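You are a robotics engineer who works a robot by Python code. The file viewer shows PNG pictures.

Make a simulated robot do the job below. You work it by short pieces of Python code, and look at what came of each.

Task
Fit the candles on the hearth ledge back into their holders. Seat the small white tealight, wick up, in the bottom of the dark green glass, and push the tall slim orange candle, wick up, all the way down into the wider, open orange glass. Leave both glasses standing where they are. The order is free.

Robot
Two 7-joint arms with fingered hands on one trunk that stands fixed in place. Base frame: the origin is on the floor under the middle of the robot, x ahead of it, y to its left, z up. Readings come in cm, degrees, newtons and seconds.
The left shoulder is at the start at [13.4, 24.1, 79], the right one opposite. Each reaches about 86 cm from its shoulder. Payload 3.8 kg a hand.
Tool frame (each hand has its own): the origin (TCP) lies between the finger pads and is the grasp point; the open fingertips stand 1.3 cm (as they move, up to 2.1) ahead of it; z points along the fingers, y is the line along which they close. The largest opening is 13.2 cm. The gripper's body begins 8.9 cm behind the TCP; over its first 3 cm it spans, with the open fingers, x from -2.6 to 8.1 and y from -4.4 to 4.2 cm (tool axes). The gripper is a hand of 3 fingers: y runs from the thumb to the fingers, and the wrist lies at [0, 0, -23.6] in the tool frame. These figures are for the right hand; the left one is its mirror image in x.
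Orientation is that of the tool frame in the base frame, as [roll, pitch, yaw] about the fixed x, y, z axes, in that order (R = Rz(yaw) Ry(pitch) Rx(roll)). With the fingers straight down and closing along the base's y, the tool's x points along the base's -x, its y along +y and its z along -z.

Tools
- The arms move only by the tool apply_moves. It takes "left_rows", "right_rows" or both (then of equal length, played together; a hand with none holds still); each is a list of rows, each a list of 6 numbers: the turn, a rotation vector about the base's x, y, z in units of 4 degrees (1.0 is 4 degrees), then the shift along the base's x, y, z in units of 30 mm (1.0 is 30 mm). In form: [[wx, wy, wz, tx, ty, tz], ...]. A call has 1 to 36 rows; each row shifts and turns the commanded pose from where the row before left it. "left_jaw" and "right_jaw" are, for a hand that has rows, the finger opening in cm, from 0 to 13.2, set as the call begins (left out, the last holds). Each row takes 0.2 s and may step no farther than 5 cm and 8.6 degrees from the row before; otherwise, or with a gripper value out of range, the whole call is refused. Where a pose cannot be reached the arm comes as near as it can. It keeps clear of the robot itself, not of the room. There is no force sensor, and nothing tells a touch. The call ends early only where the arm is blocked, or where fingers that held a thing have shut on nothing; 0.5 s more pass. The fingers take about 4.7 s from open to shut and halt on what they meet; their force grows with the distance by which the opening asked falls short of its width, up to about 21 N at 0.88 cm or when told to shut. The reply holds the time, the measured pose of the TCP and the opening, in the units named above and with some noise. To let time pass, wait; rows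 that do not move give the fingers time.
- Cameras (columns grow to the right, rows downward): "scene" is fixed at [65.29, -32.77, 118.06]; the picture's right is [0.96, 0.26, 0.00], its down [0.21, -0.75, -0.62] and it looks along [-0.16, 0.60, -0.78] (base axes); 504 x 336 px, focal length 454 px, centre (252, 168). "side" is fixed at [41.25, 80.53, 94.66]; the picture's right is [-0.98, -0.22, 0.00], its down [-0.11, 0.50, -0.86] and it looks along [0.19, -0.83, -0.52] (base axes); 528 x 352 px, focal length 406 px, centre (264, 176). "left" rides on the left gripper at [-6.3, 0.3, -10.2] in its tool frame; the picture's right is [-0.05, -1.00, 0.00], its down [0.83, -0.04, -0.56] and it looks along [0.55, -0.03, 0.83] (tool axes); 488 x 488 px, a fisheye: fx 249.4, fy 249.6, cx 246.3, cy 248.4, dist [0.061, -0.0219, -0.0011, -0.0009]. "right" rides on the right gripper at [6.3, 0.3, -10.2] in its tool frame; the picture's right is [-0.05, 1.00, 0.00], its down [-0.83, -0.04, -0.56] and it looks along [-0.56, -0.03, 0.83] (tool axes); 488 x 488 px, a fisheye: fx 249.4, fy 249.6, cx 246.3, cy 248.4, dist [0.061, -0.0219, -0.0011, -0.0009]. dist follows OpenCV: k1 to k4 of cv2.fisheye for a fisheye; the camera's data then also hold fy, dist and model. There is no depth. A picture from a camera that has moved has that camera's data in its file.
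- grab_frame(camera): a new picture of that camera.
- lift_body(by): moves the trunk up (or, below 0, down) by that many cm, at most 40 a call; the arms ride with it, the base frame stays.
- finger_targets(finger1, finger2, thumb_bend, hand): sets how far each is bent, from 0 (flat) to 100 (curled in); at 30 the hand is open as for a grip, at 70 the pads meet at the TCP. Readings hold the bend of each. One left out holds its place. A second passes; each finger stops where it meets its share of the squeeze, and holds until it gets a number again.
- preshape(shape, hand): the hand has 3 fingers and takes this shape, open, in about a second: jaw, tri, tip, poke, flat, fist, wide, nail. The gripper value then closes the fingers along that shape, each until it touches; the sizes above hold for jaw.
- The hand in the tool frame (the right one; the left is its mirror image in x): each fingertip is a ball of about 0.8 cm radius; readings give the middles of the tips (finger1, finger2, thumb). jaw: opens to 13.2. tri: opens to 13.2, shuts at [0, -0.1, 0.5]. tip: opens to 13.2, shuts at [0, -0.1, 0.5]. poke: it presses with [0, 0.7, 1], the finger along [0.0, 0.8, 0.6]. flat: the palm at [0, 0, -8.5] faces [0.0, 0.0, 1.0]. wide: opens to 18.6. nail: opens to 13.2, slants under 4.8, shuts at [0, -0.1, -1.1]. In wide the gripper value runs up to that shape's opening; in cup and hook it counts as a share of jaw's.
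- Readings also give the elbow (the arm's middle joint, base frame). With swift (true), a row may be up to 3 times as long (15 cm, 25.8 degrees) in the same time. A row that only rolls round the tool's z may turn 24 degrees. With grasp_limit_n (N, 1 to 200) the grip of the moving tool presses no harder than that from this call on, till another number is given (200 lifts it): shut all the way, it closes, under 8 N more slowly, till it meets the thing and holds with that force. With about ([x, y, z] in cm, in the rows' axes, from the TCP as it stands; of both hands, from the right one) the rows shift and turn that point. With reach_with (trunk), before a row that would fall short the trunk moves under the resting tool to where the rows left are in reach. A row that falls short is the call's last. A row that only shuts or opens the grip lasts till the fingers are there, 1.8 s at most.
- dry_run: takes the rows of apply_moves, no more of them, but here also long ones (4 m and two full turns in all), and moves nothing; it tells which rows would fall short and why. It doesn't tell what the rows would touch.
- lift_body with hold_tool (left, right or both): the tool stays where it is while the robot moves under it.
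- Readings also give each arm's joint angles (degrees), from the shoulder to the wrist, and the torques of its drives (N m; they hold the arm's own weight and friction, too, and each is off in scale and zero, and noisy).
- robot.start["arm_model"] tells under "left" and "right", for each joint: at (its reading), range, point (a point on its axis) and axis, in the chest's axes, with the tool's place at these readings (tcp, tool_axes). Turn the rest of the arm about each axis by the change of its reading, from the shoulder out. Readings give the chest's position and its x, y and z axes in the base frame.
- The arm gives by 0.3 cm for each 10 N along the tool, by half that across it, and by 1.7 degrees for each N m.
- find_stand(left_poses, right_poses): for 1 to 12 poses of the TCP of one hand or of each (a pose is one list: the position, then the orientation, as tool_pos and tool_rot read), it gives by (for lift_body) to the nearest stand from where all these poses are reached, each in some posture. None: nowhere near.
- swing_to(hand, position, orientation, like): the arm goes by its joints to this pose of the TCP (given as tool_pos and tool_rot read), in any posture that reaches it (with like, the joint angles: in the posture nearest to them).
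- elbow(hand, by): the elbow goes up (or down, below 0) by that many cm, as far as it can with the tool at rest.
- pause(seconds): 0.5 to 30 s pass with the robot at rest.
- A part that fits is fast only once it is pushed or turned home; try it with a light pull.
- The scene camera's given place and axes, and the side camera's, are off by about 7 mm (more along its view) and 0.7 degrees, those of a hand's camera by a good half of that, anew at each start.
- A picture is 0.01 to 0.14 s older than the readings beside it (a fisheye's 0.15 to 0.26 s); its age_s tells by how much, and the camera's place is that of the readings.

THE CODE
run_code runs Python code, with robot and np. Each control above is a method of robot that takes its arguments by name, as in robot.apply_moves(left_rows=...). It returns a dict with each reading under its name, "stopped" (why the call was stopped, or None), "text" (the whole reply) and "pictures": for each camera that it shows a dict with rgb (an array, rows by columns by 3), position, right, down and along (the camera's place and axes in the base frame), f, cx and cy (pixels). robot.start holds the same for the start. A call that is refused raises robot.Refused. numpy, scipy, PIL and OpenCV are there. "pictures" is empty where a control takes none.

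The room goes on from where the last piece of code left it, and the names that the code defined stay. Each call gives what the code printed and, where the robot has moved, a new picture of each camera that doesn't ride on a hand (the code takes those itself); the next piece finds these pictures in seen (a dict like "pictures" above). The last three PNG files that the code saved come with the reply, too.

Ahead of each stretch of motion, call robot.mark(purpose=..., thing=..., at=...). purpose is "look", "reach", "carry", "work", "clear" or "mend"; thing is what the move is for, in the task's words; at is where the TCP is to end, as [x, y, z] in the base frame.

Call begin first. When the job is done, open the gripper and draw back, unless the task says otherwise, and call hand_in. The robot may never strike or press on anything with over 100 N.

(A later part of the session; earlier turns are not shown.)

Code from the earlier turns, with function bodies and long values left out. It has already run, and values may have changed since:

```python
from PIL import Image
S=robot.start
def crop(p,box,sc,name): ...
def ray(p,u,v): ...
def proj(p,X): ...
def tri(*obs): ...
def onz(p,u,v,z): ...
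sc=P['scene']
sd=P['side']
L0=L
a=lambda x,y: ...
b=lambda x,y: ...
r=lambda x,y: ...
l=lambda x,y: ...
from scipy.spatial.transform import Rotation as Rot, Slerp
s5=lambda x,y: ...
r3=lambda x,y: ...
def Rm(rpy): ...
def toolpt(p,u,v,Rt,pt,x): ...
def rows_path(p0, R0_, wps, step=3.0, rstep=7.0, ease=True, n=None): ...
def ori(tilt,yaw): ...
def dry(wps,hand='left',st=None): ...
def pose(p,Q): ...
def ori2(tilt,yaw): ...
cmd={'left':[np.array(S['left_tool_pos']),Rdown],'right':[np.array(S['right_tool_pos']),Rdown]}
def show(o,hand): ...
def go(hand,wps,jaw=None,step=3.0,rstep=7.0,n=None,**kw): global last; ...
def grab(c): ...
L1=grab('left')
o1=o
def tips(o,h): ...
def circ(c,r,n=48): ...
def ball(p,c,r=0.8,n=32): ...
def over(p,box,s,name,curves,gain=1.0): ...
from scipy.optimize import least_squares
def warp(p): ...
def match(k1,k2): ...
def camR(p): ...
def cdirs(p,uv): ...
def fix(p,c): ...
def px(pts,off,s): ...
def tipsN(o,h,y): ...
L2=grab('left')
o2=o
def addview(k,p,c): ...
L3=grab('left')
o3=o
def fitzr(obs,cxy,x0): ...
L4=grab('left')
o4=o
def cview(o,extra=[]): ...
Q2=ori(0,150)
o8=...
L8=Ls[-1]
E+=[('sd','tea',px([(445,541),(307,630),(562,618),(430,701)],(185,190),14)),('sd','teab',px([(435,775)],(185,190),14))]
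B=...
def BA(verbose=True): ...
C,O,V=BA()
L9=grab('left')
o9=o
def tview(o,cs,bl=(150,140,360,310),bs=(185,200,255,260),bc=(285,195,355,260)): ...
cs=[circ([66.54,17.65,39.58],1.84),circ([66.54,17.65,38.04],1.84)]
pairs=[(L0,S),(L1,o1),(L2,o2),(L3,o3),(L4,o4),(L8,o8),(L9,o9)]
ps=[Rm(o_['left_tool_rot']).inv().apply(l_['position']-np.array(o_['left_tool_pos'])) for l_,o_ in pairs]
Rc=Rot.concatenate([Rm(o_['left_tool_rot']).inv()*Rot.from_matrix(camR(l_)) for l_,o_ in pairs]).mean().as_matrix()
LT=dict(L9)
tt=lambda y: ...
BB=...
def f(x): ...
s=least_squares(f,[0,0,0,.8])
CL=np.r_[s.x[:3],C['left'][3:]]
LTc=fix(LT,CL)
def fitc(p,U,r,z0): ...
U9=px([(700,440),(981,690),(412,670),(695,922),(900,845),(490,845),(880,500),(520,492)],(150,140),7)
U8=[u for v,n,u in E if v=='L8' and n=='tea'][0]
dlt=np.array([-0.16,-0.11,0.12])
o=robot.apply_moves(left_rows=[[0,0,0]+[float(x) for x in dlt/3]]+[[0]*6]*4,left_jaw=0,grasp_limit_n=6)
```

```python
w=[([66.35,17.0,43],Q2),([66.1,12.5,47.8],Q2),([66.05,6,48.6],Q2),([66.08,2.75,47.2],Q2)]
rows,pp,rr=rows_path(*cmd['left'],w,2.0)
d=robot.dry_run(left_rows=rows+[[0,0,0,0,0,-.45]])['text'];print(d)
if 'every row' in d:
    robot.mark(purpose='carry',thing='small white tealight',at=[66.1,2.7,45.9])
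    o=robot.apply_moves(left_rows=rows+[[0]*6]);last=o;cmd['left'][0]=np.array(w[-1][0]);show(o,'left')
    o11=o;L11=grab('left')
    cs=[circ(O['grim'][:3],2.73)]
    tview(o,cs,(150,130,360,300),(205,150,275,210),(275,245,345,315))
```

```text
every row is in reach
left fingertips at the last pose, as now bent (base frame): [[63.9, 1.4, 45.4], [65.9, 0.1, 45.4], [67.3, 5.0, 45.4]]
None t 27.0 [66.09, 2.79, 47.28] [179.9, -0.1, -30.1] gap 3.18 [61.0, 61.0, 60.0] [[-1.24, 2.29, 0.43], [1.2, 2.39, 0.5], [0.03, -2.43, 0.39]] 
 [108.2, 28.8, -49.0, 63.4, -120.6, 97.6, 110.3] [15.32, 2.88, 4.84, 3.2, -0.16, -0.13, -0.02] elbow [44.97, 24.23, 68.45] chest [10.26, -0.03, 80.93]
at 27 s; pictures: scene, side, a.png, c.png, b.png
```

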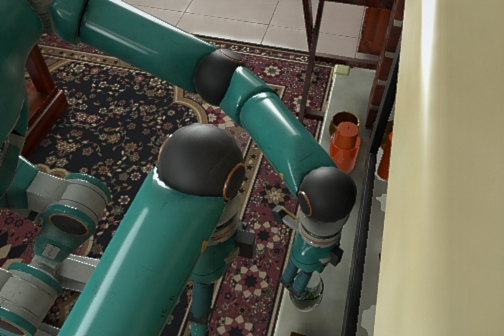

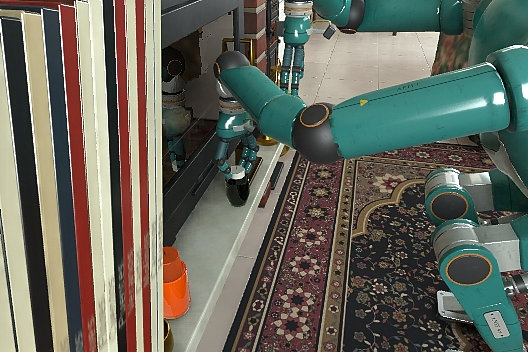

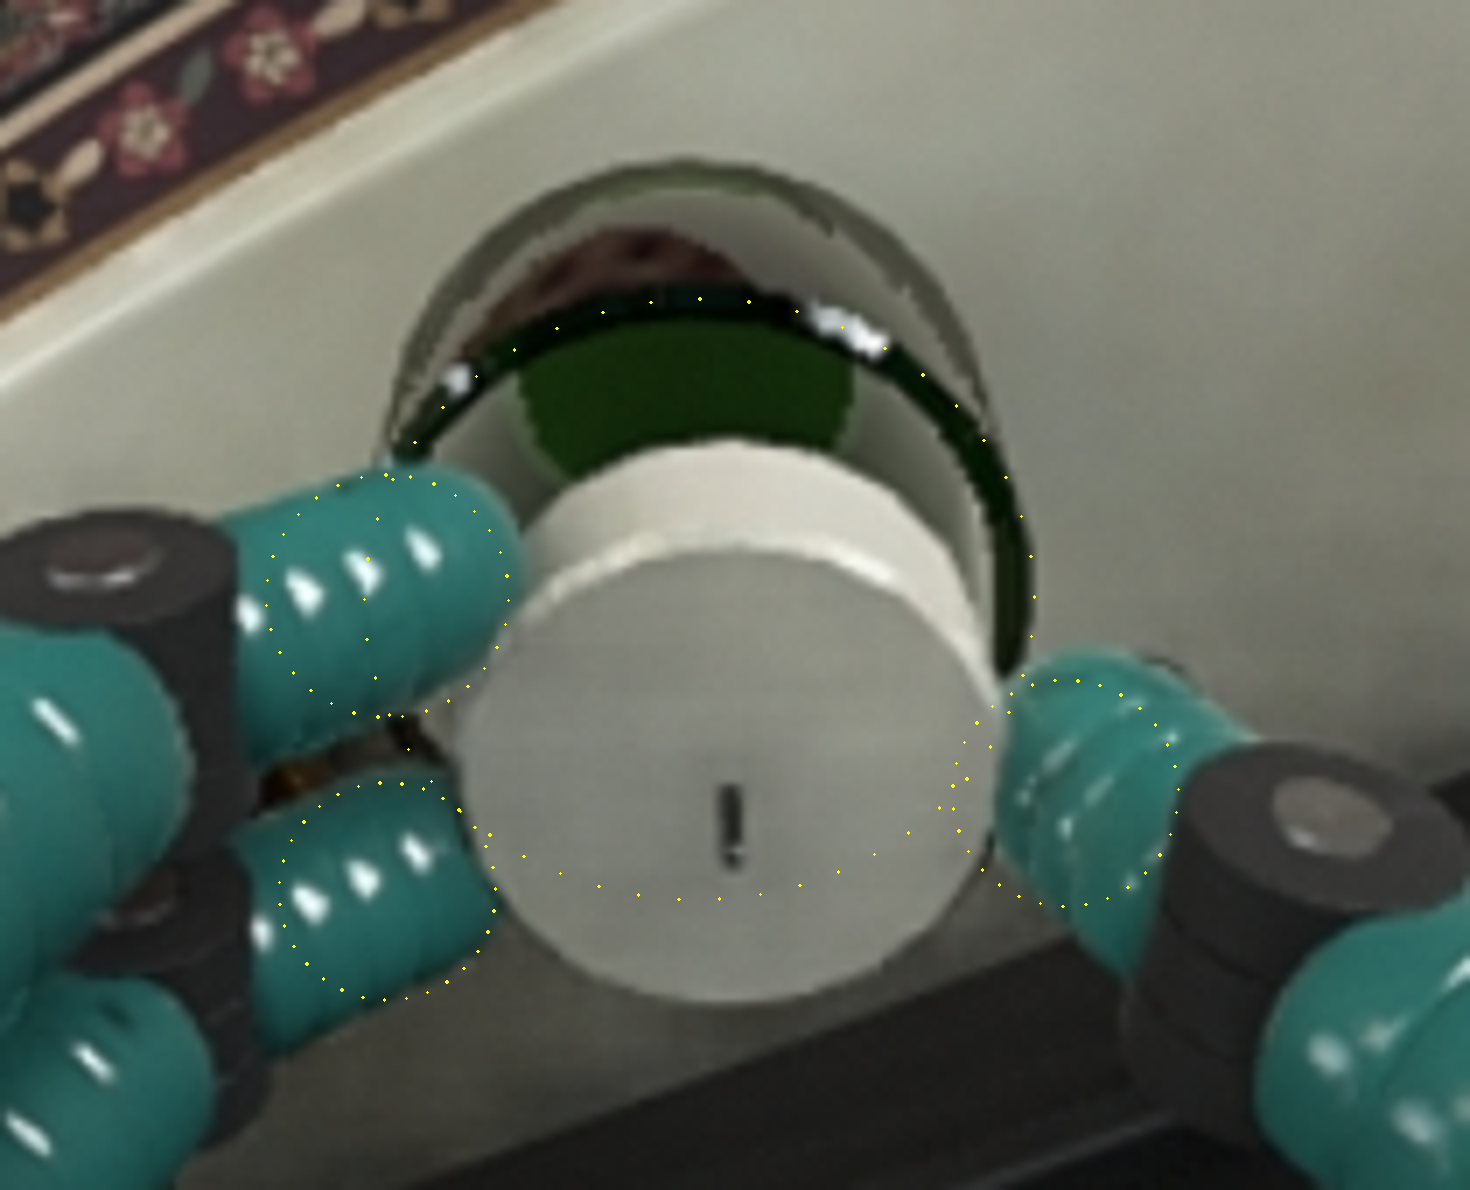

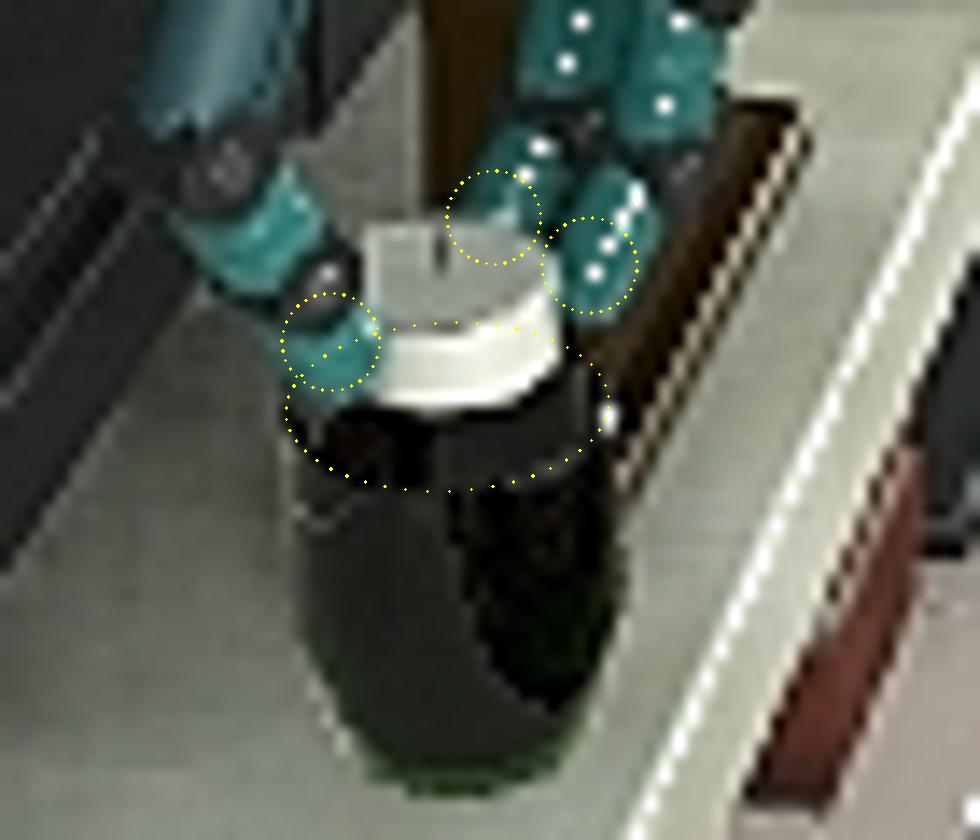

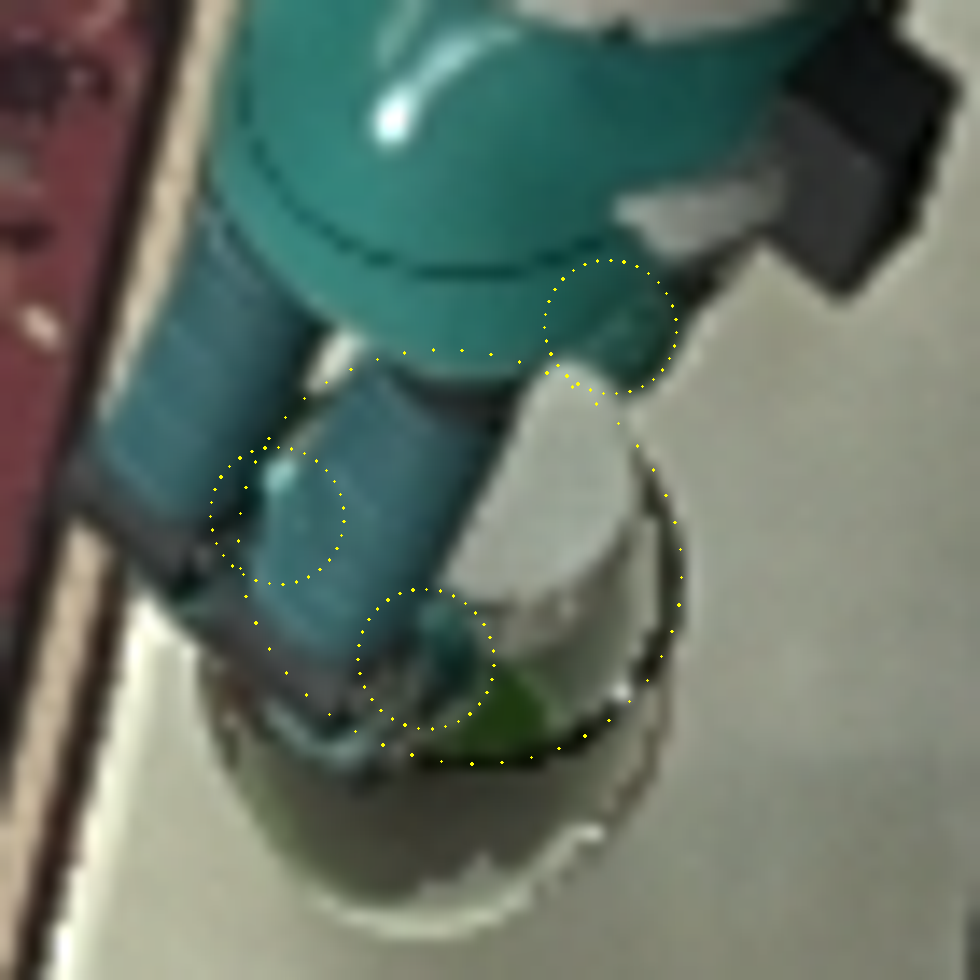

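```python
q=lambda pts:px(pts,(150,130),7)
Uo=q([(700,284),(1036,590),(393,440),(390,735),(900,343),(1005,470),(510,330)]);Ui=q([(700,322),(995,600),(425,455),(418,720),(885,365),(975,490)])
Uf=q([(518,375),(530,440),(565,480),(853,375),(838,445)]);Ut=q([(735,527),(1008,765),(455,750),(730,1004),(920,935),(540,937),(900,575),(560,575)])
for r_ in (2.7,2.75,2.8): print(r_,fitc(LTc,Uo,r_,2.7))
for r_ in (2.4,2.45,2.5): print('in',r_,fitc(LTc,Ui,r_,2.7))
for r_ in (1.85,1.9,2.0,2.1): print('floor',r_,fitc(LTc,Uf,r_,8.7))
for r_ in (1.85,1.9): print('tea',r_,fitc(LTc,Ut,r_,0))
print(toolpt(LTc,*q((729,786)),Rot.identity(),np.zeros(3),0),toolpt(LTc,*q((732,868)),Rot.identity(),np.zeros(3),0),toolpt(LTc,*q((732,438)),Rot.identity(),np.zeros(3),-1.9))
Rr11=grab('right');p=fix(Rr11,C['right'])
over(p,(300,185,390,275),11,'a.png',cs+[ball(p,t) for t in tips(o11,'left')])
```

```text
2.7 (array([-0.1 ,  0.3 ,  2.17]), np.float64(0.011))
2.75 (array([0.01, 0.29, 2.4 ]), np.float64(0.011))
2.8 (array([0.12, 0.28, 2.63]), np.float64(0.012))
in 2.4 (array([-0.18,  0.31,  2.1 ]), np.float64(0.037))
in 2.45 (array([-0.05,  0.3 ,  2.36]), np.float64(0.038))
in 2.5 (array([0.08, 0.29, 2.61]), np.float64(0.039))
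floor 1.85 (array([0.01, 0.3 , 8.28]), np.float64(0.023))
floor 1.9 (array([0.18, 0.29, 8.78]), np.float64(0.024))
floor 2.0 (array([0.52, 0.26, 9.77]), np.float64(0.025))
floor 2.1 (array([ 0.86,  0.24, 10.77]), np.float64(0.027))
tea 1.85 (array([-0.13,  0.06, -0.31]), np.float64(0.015))
tea 1.9 (array([ 0.03,  0.05, -0.05]), np.float64(0.015))
[ 0.    0.07 -0.12] [ 0.    0.07 -1.09] [-1.9   0.13  1.43]
at 27 s; pictures: a.png
```

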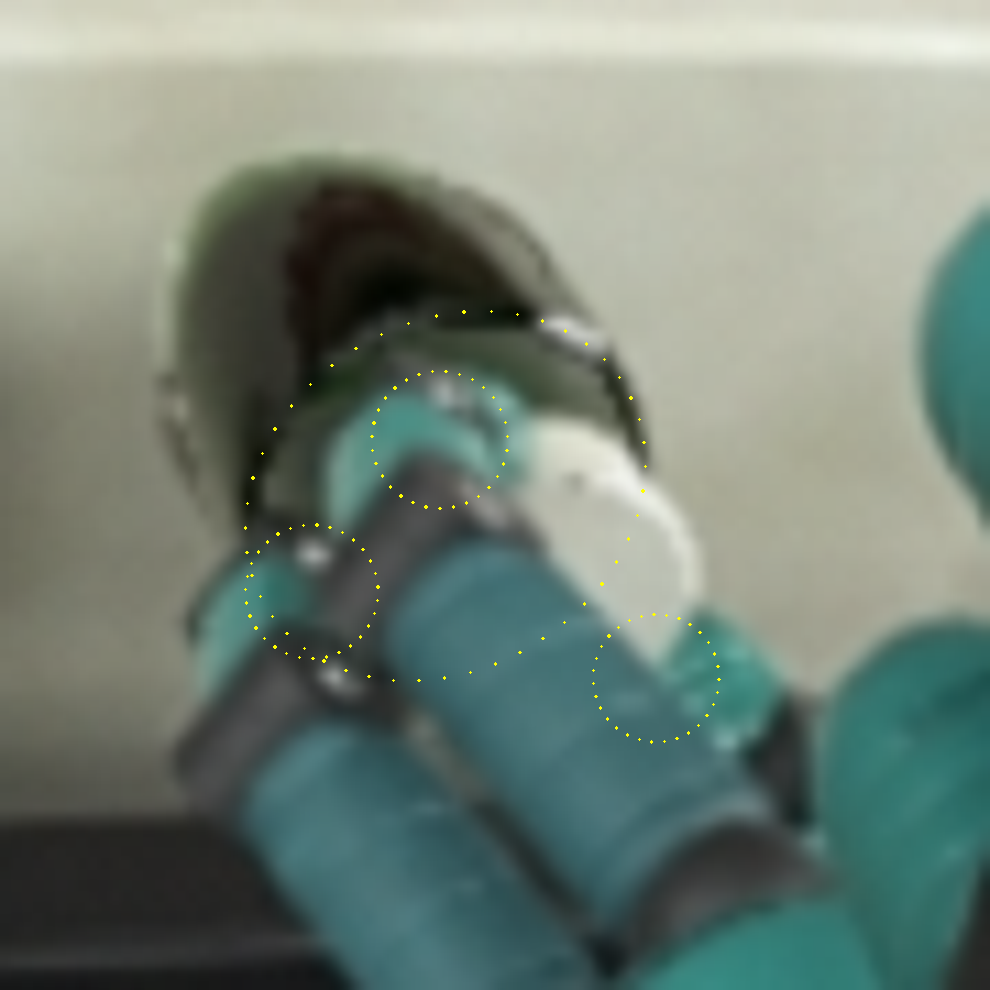

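```python
dlt=np.array([-0.03,-0.25,-1.2])
o=robot.apply_moves(left_rows=[[0,0,0]+[float(x) for x in dlt/3*k] for k in (.4,.4,.2)]+[[0]*6]);last=o;cmd['left'][0]=cmd['left'][0]+dlt;show(o,'left')
o12=o;L12=grab('left')
pp_=dict(LTc);pp_['rgb']=L12['rgb']
tview(o,cs,(150,130,360,300),(205,150,275,210),(275,245,345,315))
over(pp_,(150,130,360,300),7,'a.png',[circ([0,0.06,1.4],2.8),circ([0,.06,7.55],1.9)])
```

```text
None t 27.9 [66.05, 2.61, 45.91] [179.8, 0.0, -30.1] gap 3.18 [61.0, 61.0, 60.0] [[-1.24, 2.29, 0.43], [1.2, 2.39, 0.5], [0.03, -2.43, 0.39]] 
 [107.6, 28.1, -49.6, 62.0, -121.1, 96.2, 109.7] [15.24, 2.48, 4.86, 2.91, -0.19, -0.14, -0.01] elbow [44.82, 23.73, 68.14] chest [10.25, -0.03, 80.93]
at 28 s; pictures: scene, side, c.png, b.png, a.png
```

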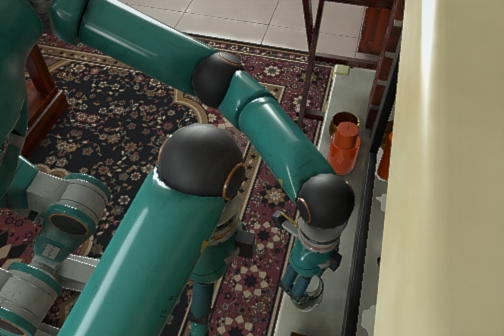

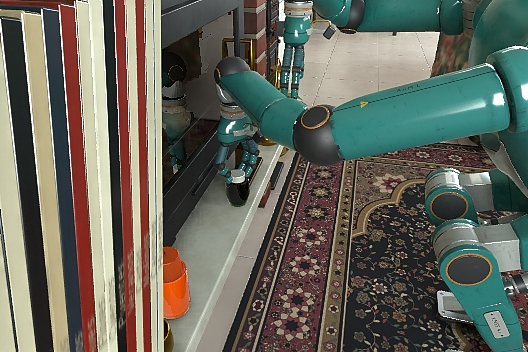

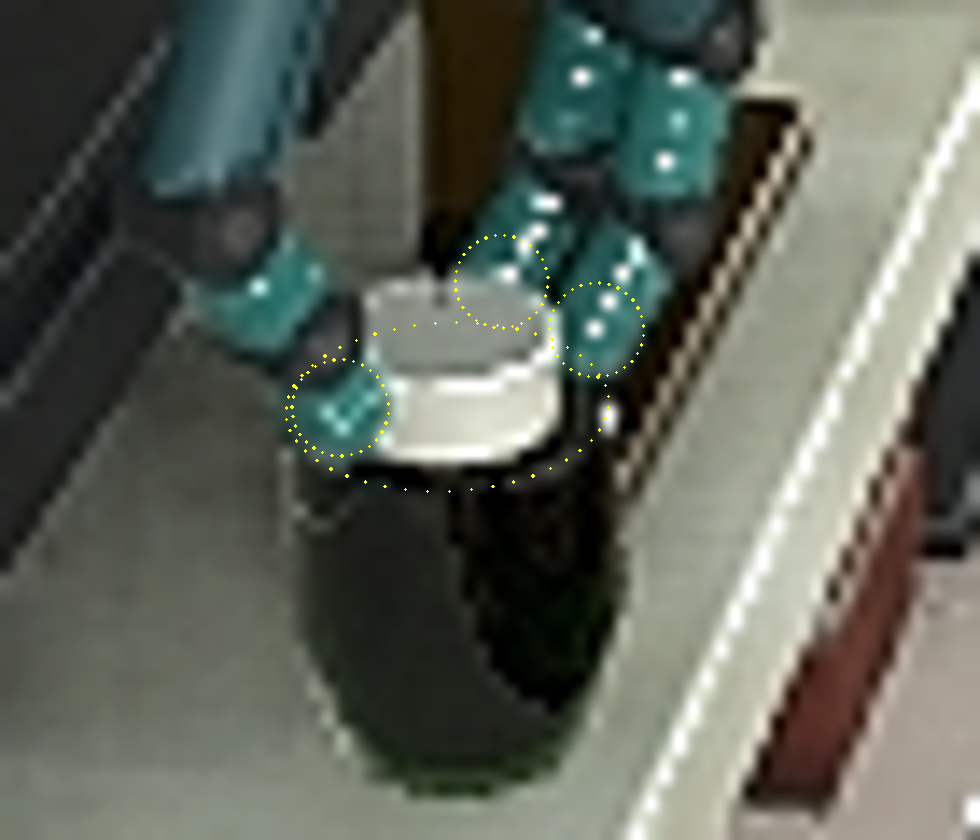

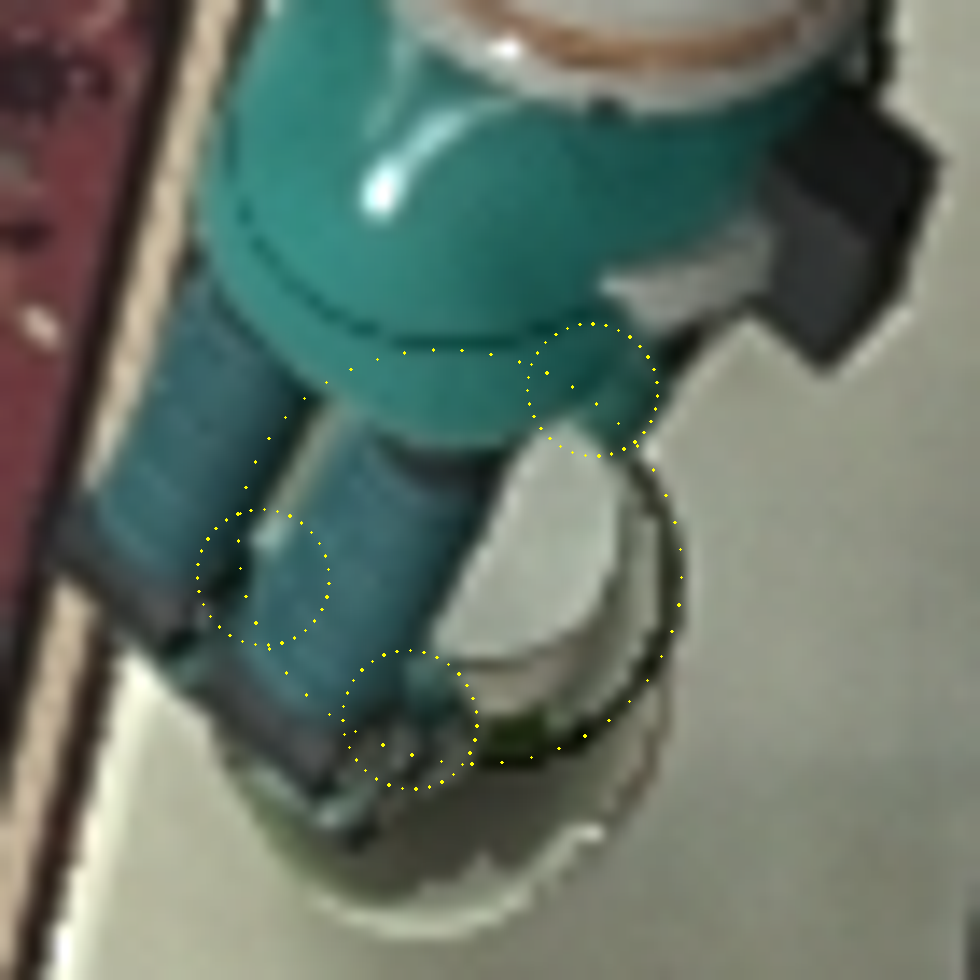

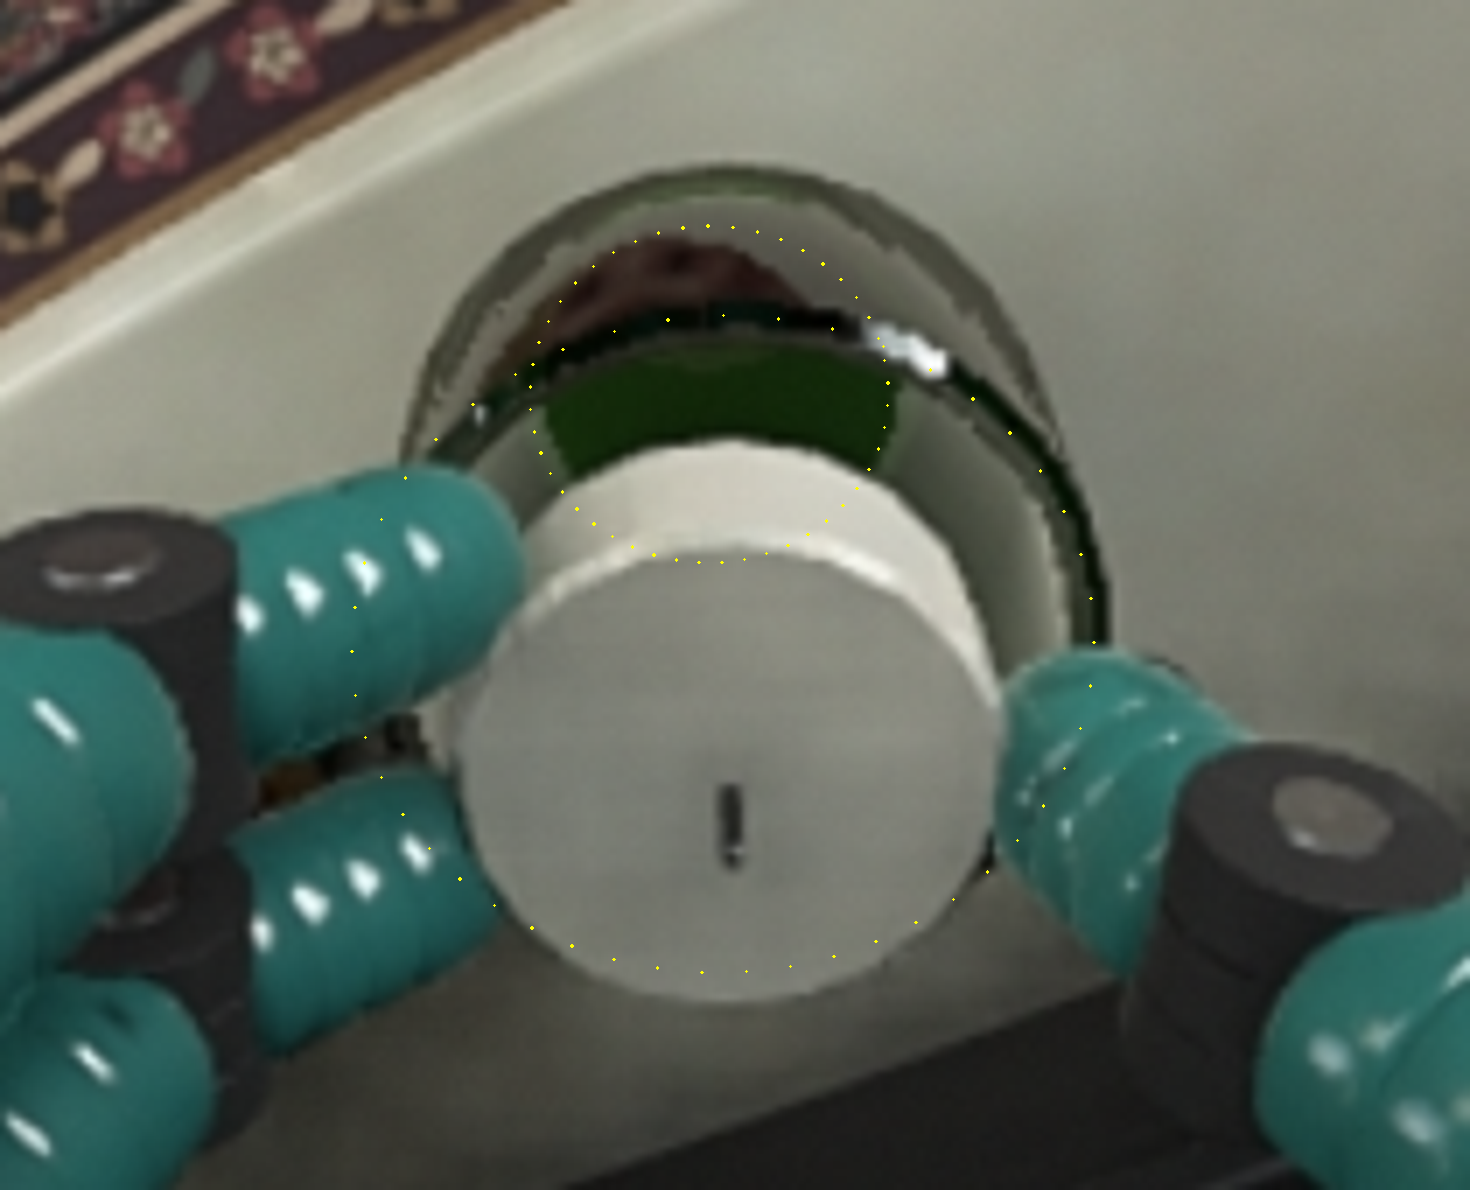

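```python
robot.mark(purpose='clear',thing='small white tealight',at=[55,20,58])
o=robot.apply_moves(left_rows=[[0]*6],left_jaw=5.5);last=o;show(o,'left')
o13=o;L13=grab('left')
pp_['rgb']=L13['rgb']
tview(o,cs,(150,130,360,300),(205,150,275,210),(275,245,345,315))
over(pp_,(150,130,360,300),7,'a.png',[circ([0,-.05,5.95],1.89)])
```

```text
None t 29.1 [66.07, 2.62, 45.95] [179.9, -0.1, -30.1] gap 5.45 [54.0, 54.0, 53.0] [[-1.2, 3.56, 0.49], [1.2, 3.51, 0.53], [0.08, -3.61, 0.35]] 
 [107.6, 28.1, -49.6, 62.1, -121.1, 96.2, 109.8] [15.33, 2.88, 4.61, 2.76, -0.13, -0.11, -0.01] elbow [44.82, 23.73, 68.14] chest [10.25, -0.03, 80.93]
at 29 s; pictures: scene, side, c.png, b.png, a.png
```

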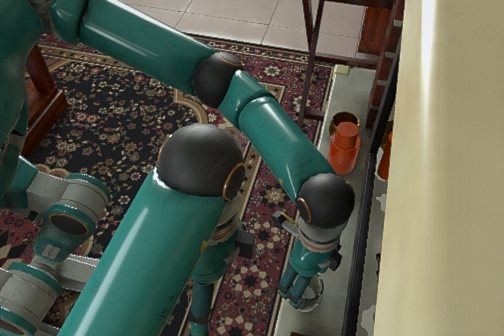

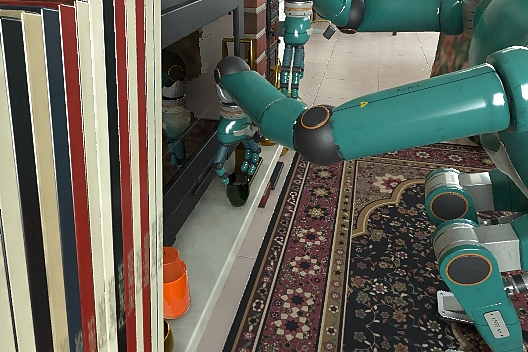

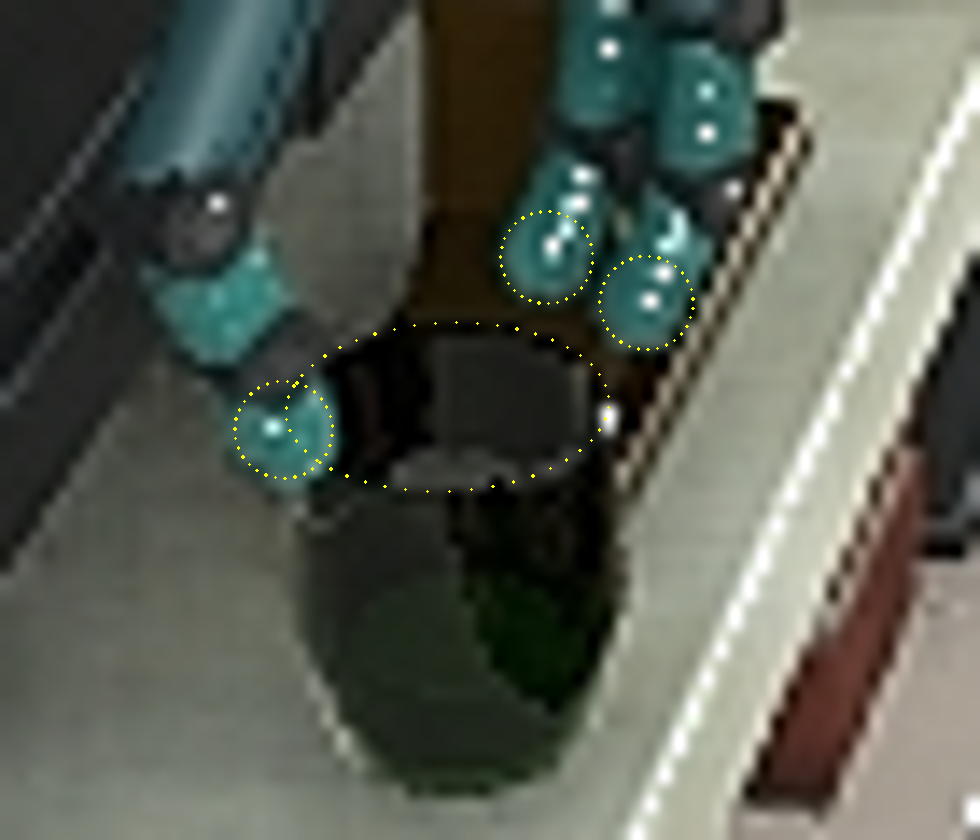

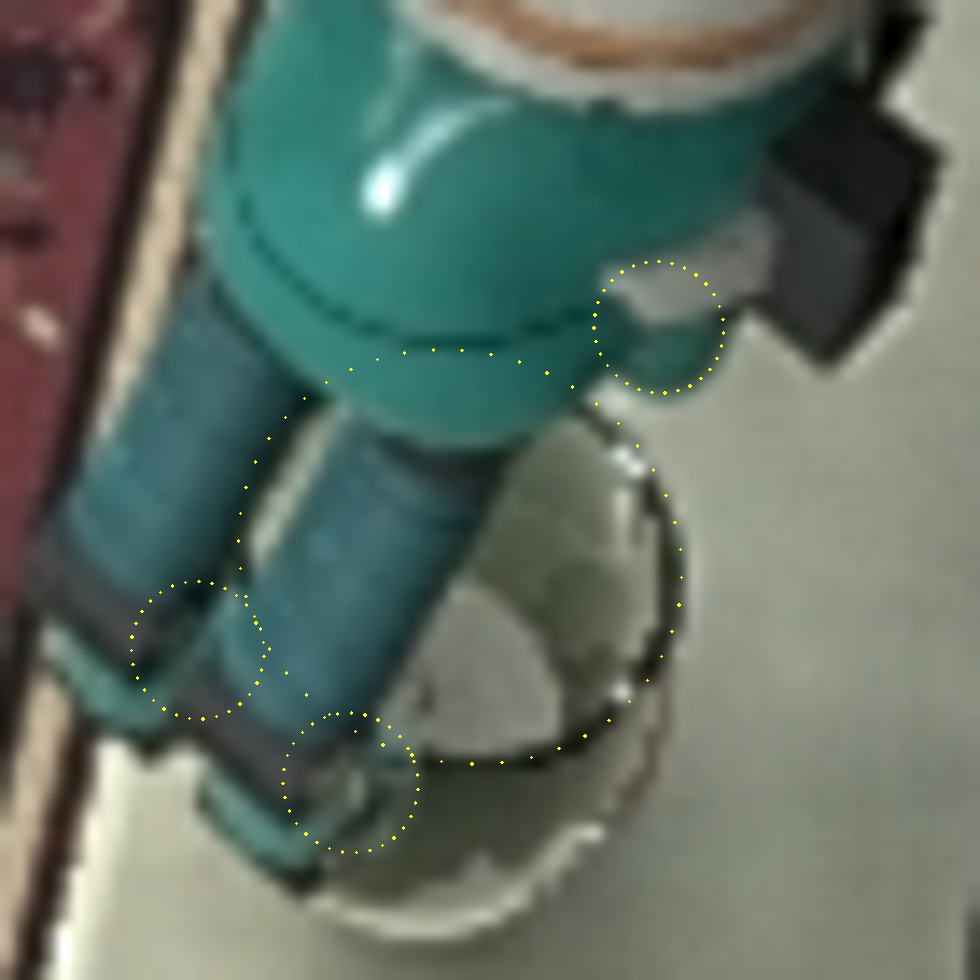

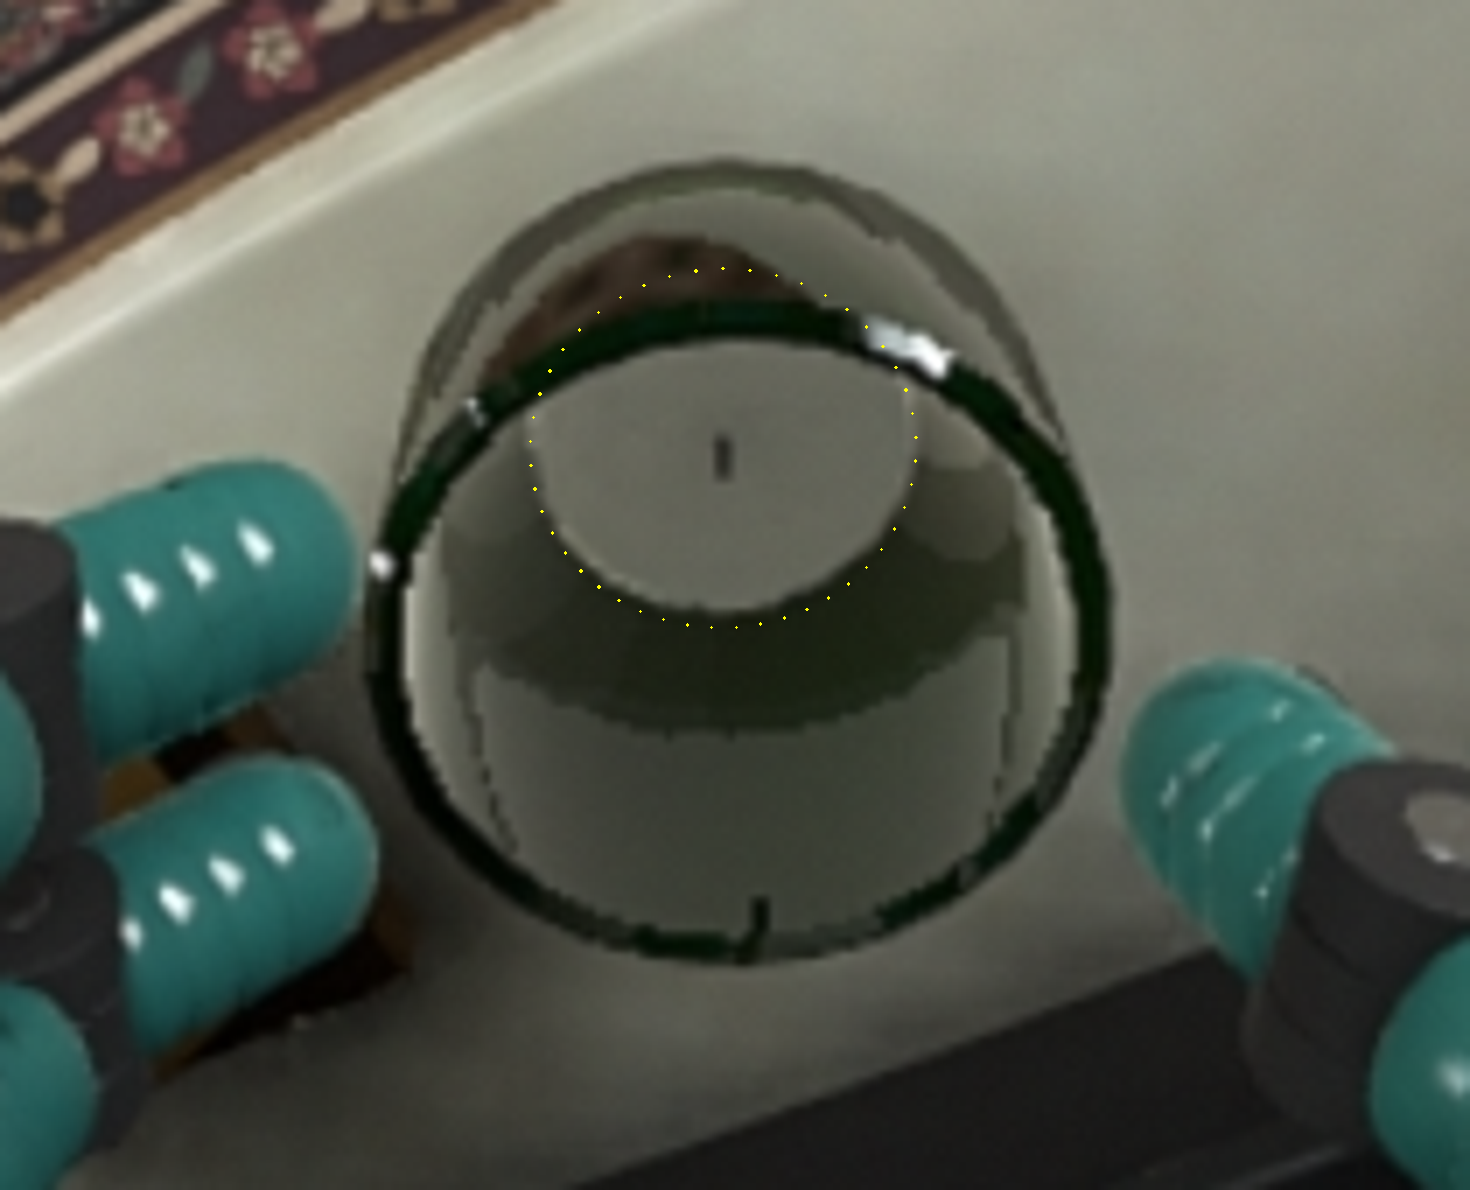

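```python
print('tealight top in tool',fitc(LTc,q([(527,430),(917,430),(720,612),(580,555),(860,555)]),1.89,6))
w=[([65,4.5,49.5],Q2),([61,11,53.5],Q2),([54,20,57],Q2)]
rows,pp,rr=rows_path(*cmd['left'],w,3.0)
d=robot.dry_run(left_rows=rows)['text'];print(d)
if 'every row' in d:
    o=go('left',w,jaw=8)
    s_=grab('scene');d_=grab('side')
    Image.fromarray(np.hstack([sc['rgb'][90:336,270:390],s_['rgb'][90:336,270:390]])).resize((1200,1230),Image.BICUBIC).save('a.png')
    Image.fromarray(np.hstack([sd['rgb'][110:352,150:290],d_['rgb'][110:352,150:290]])).resize((1400,1210),Image.BICUBIC).save('b.png')
    crop(grab('left'),(0,0,488,488),3,'c.png')
```

```text
tealight top in tool (array([-0.23, -0.02,  5.87]), np.float64(0.007))
every row is in reach
left fingertips at the last pose, as now bent (base frame): [[51.2, 17.6, 56.5], [53.3, 16.4, 56.5], [55.8, 23.2, 56.6]]
None t 31.6 [53.75, 20.17, 56.87] [179.8, -0.1, -30.1] gap 7.82 [46.0, 46.0, 47.0] [[-1.24, 4.78, 0.54], [1.2, 4.75, 0.56], [0.04, -4.84, 0.38]] 
 [102.3, 71.5, -48.8, 113.3, -94.4, 99.4, 124.1] [11.49, 4.9, 5.67, 0.33, -0.04, 0.0, -0.04] elbow [38.24, 45.38, 75.48] chest [10.26, -0.03, 80.93]
at 32 s; pictures: scene, side, a.png, b.png, c.png
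```

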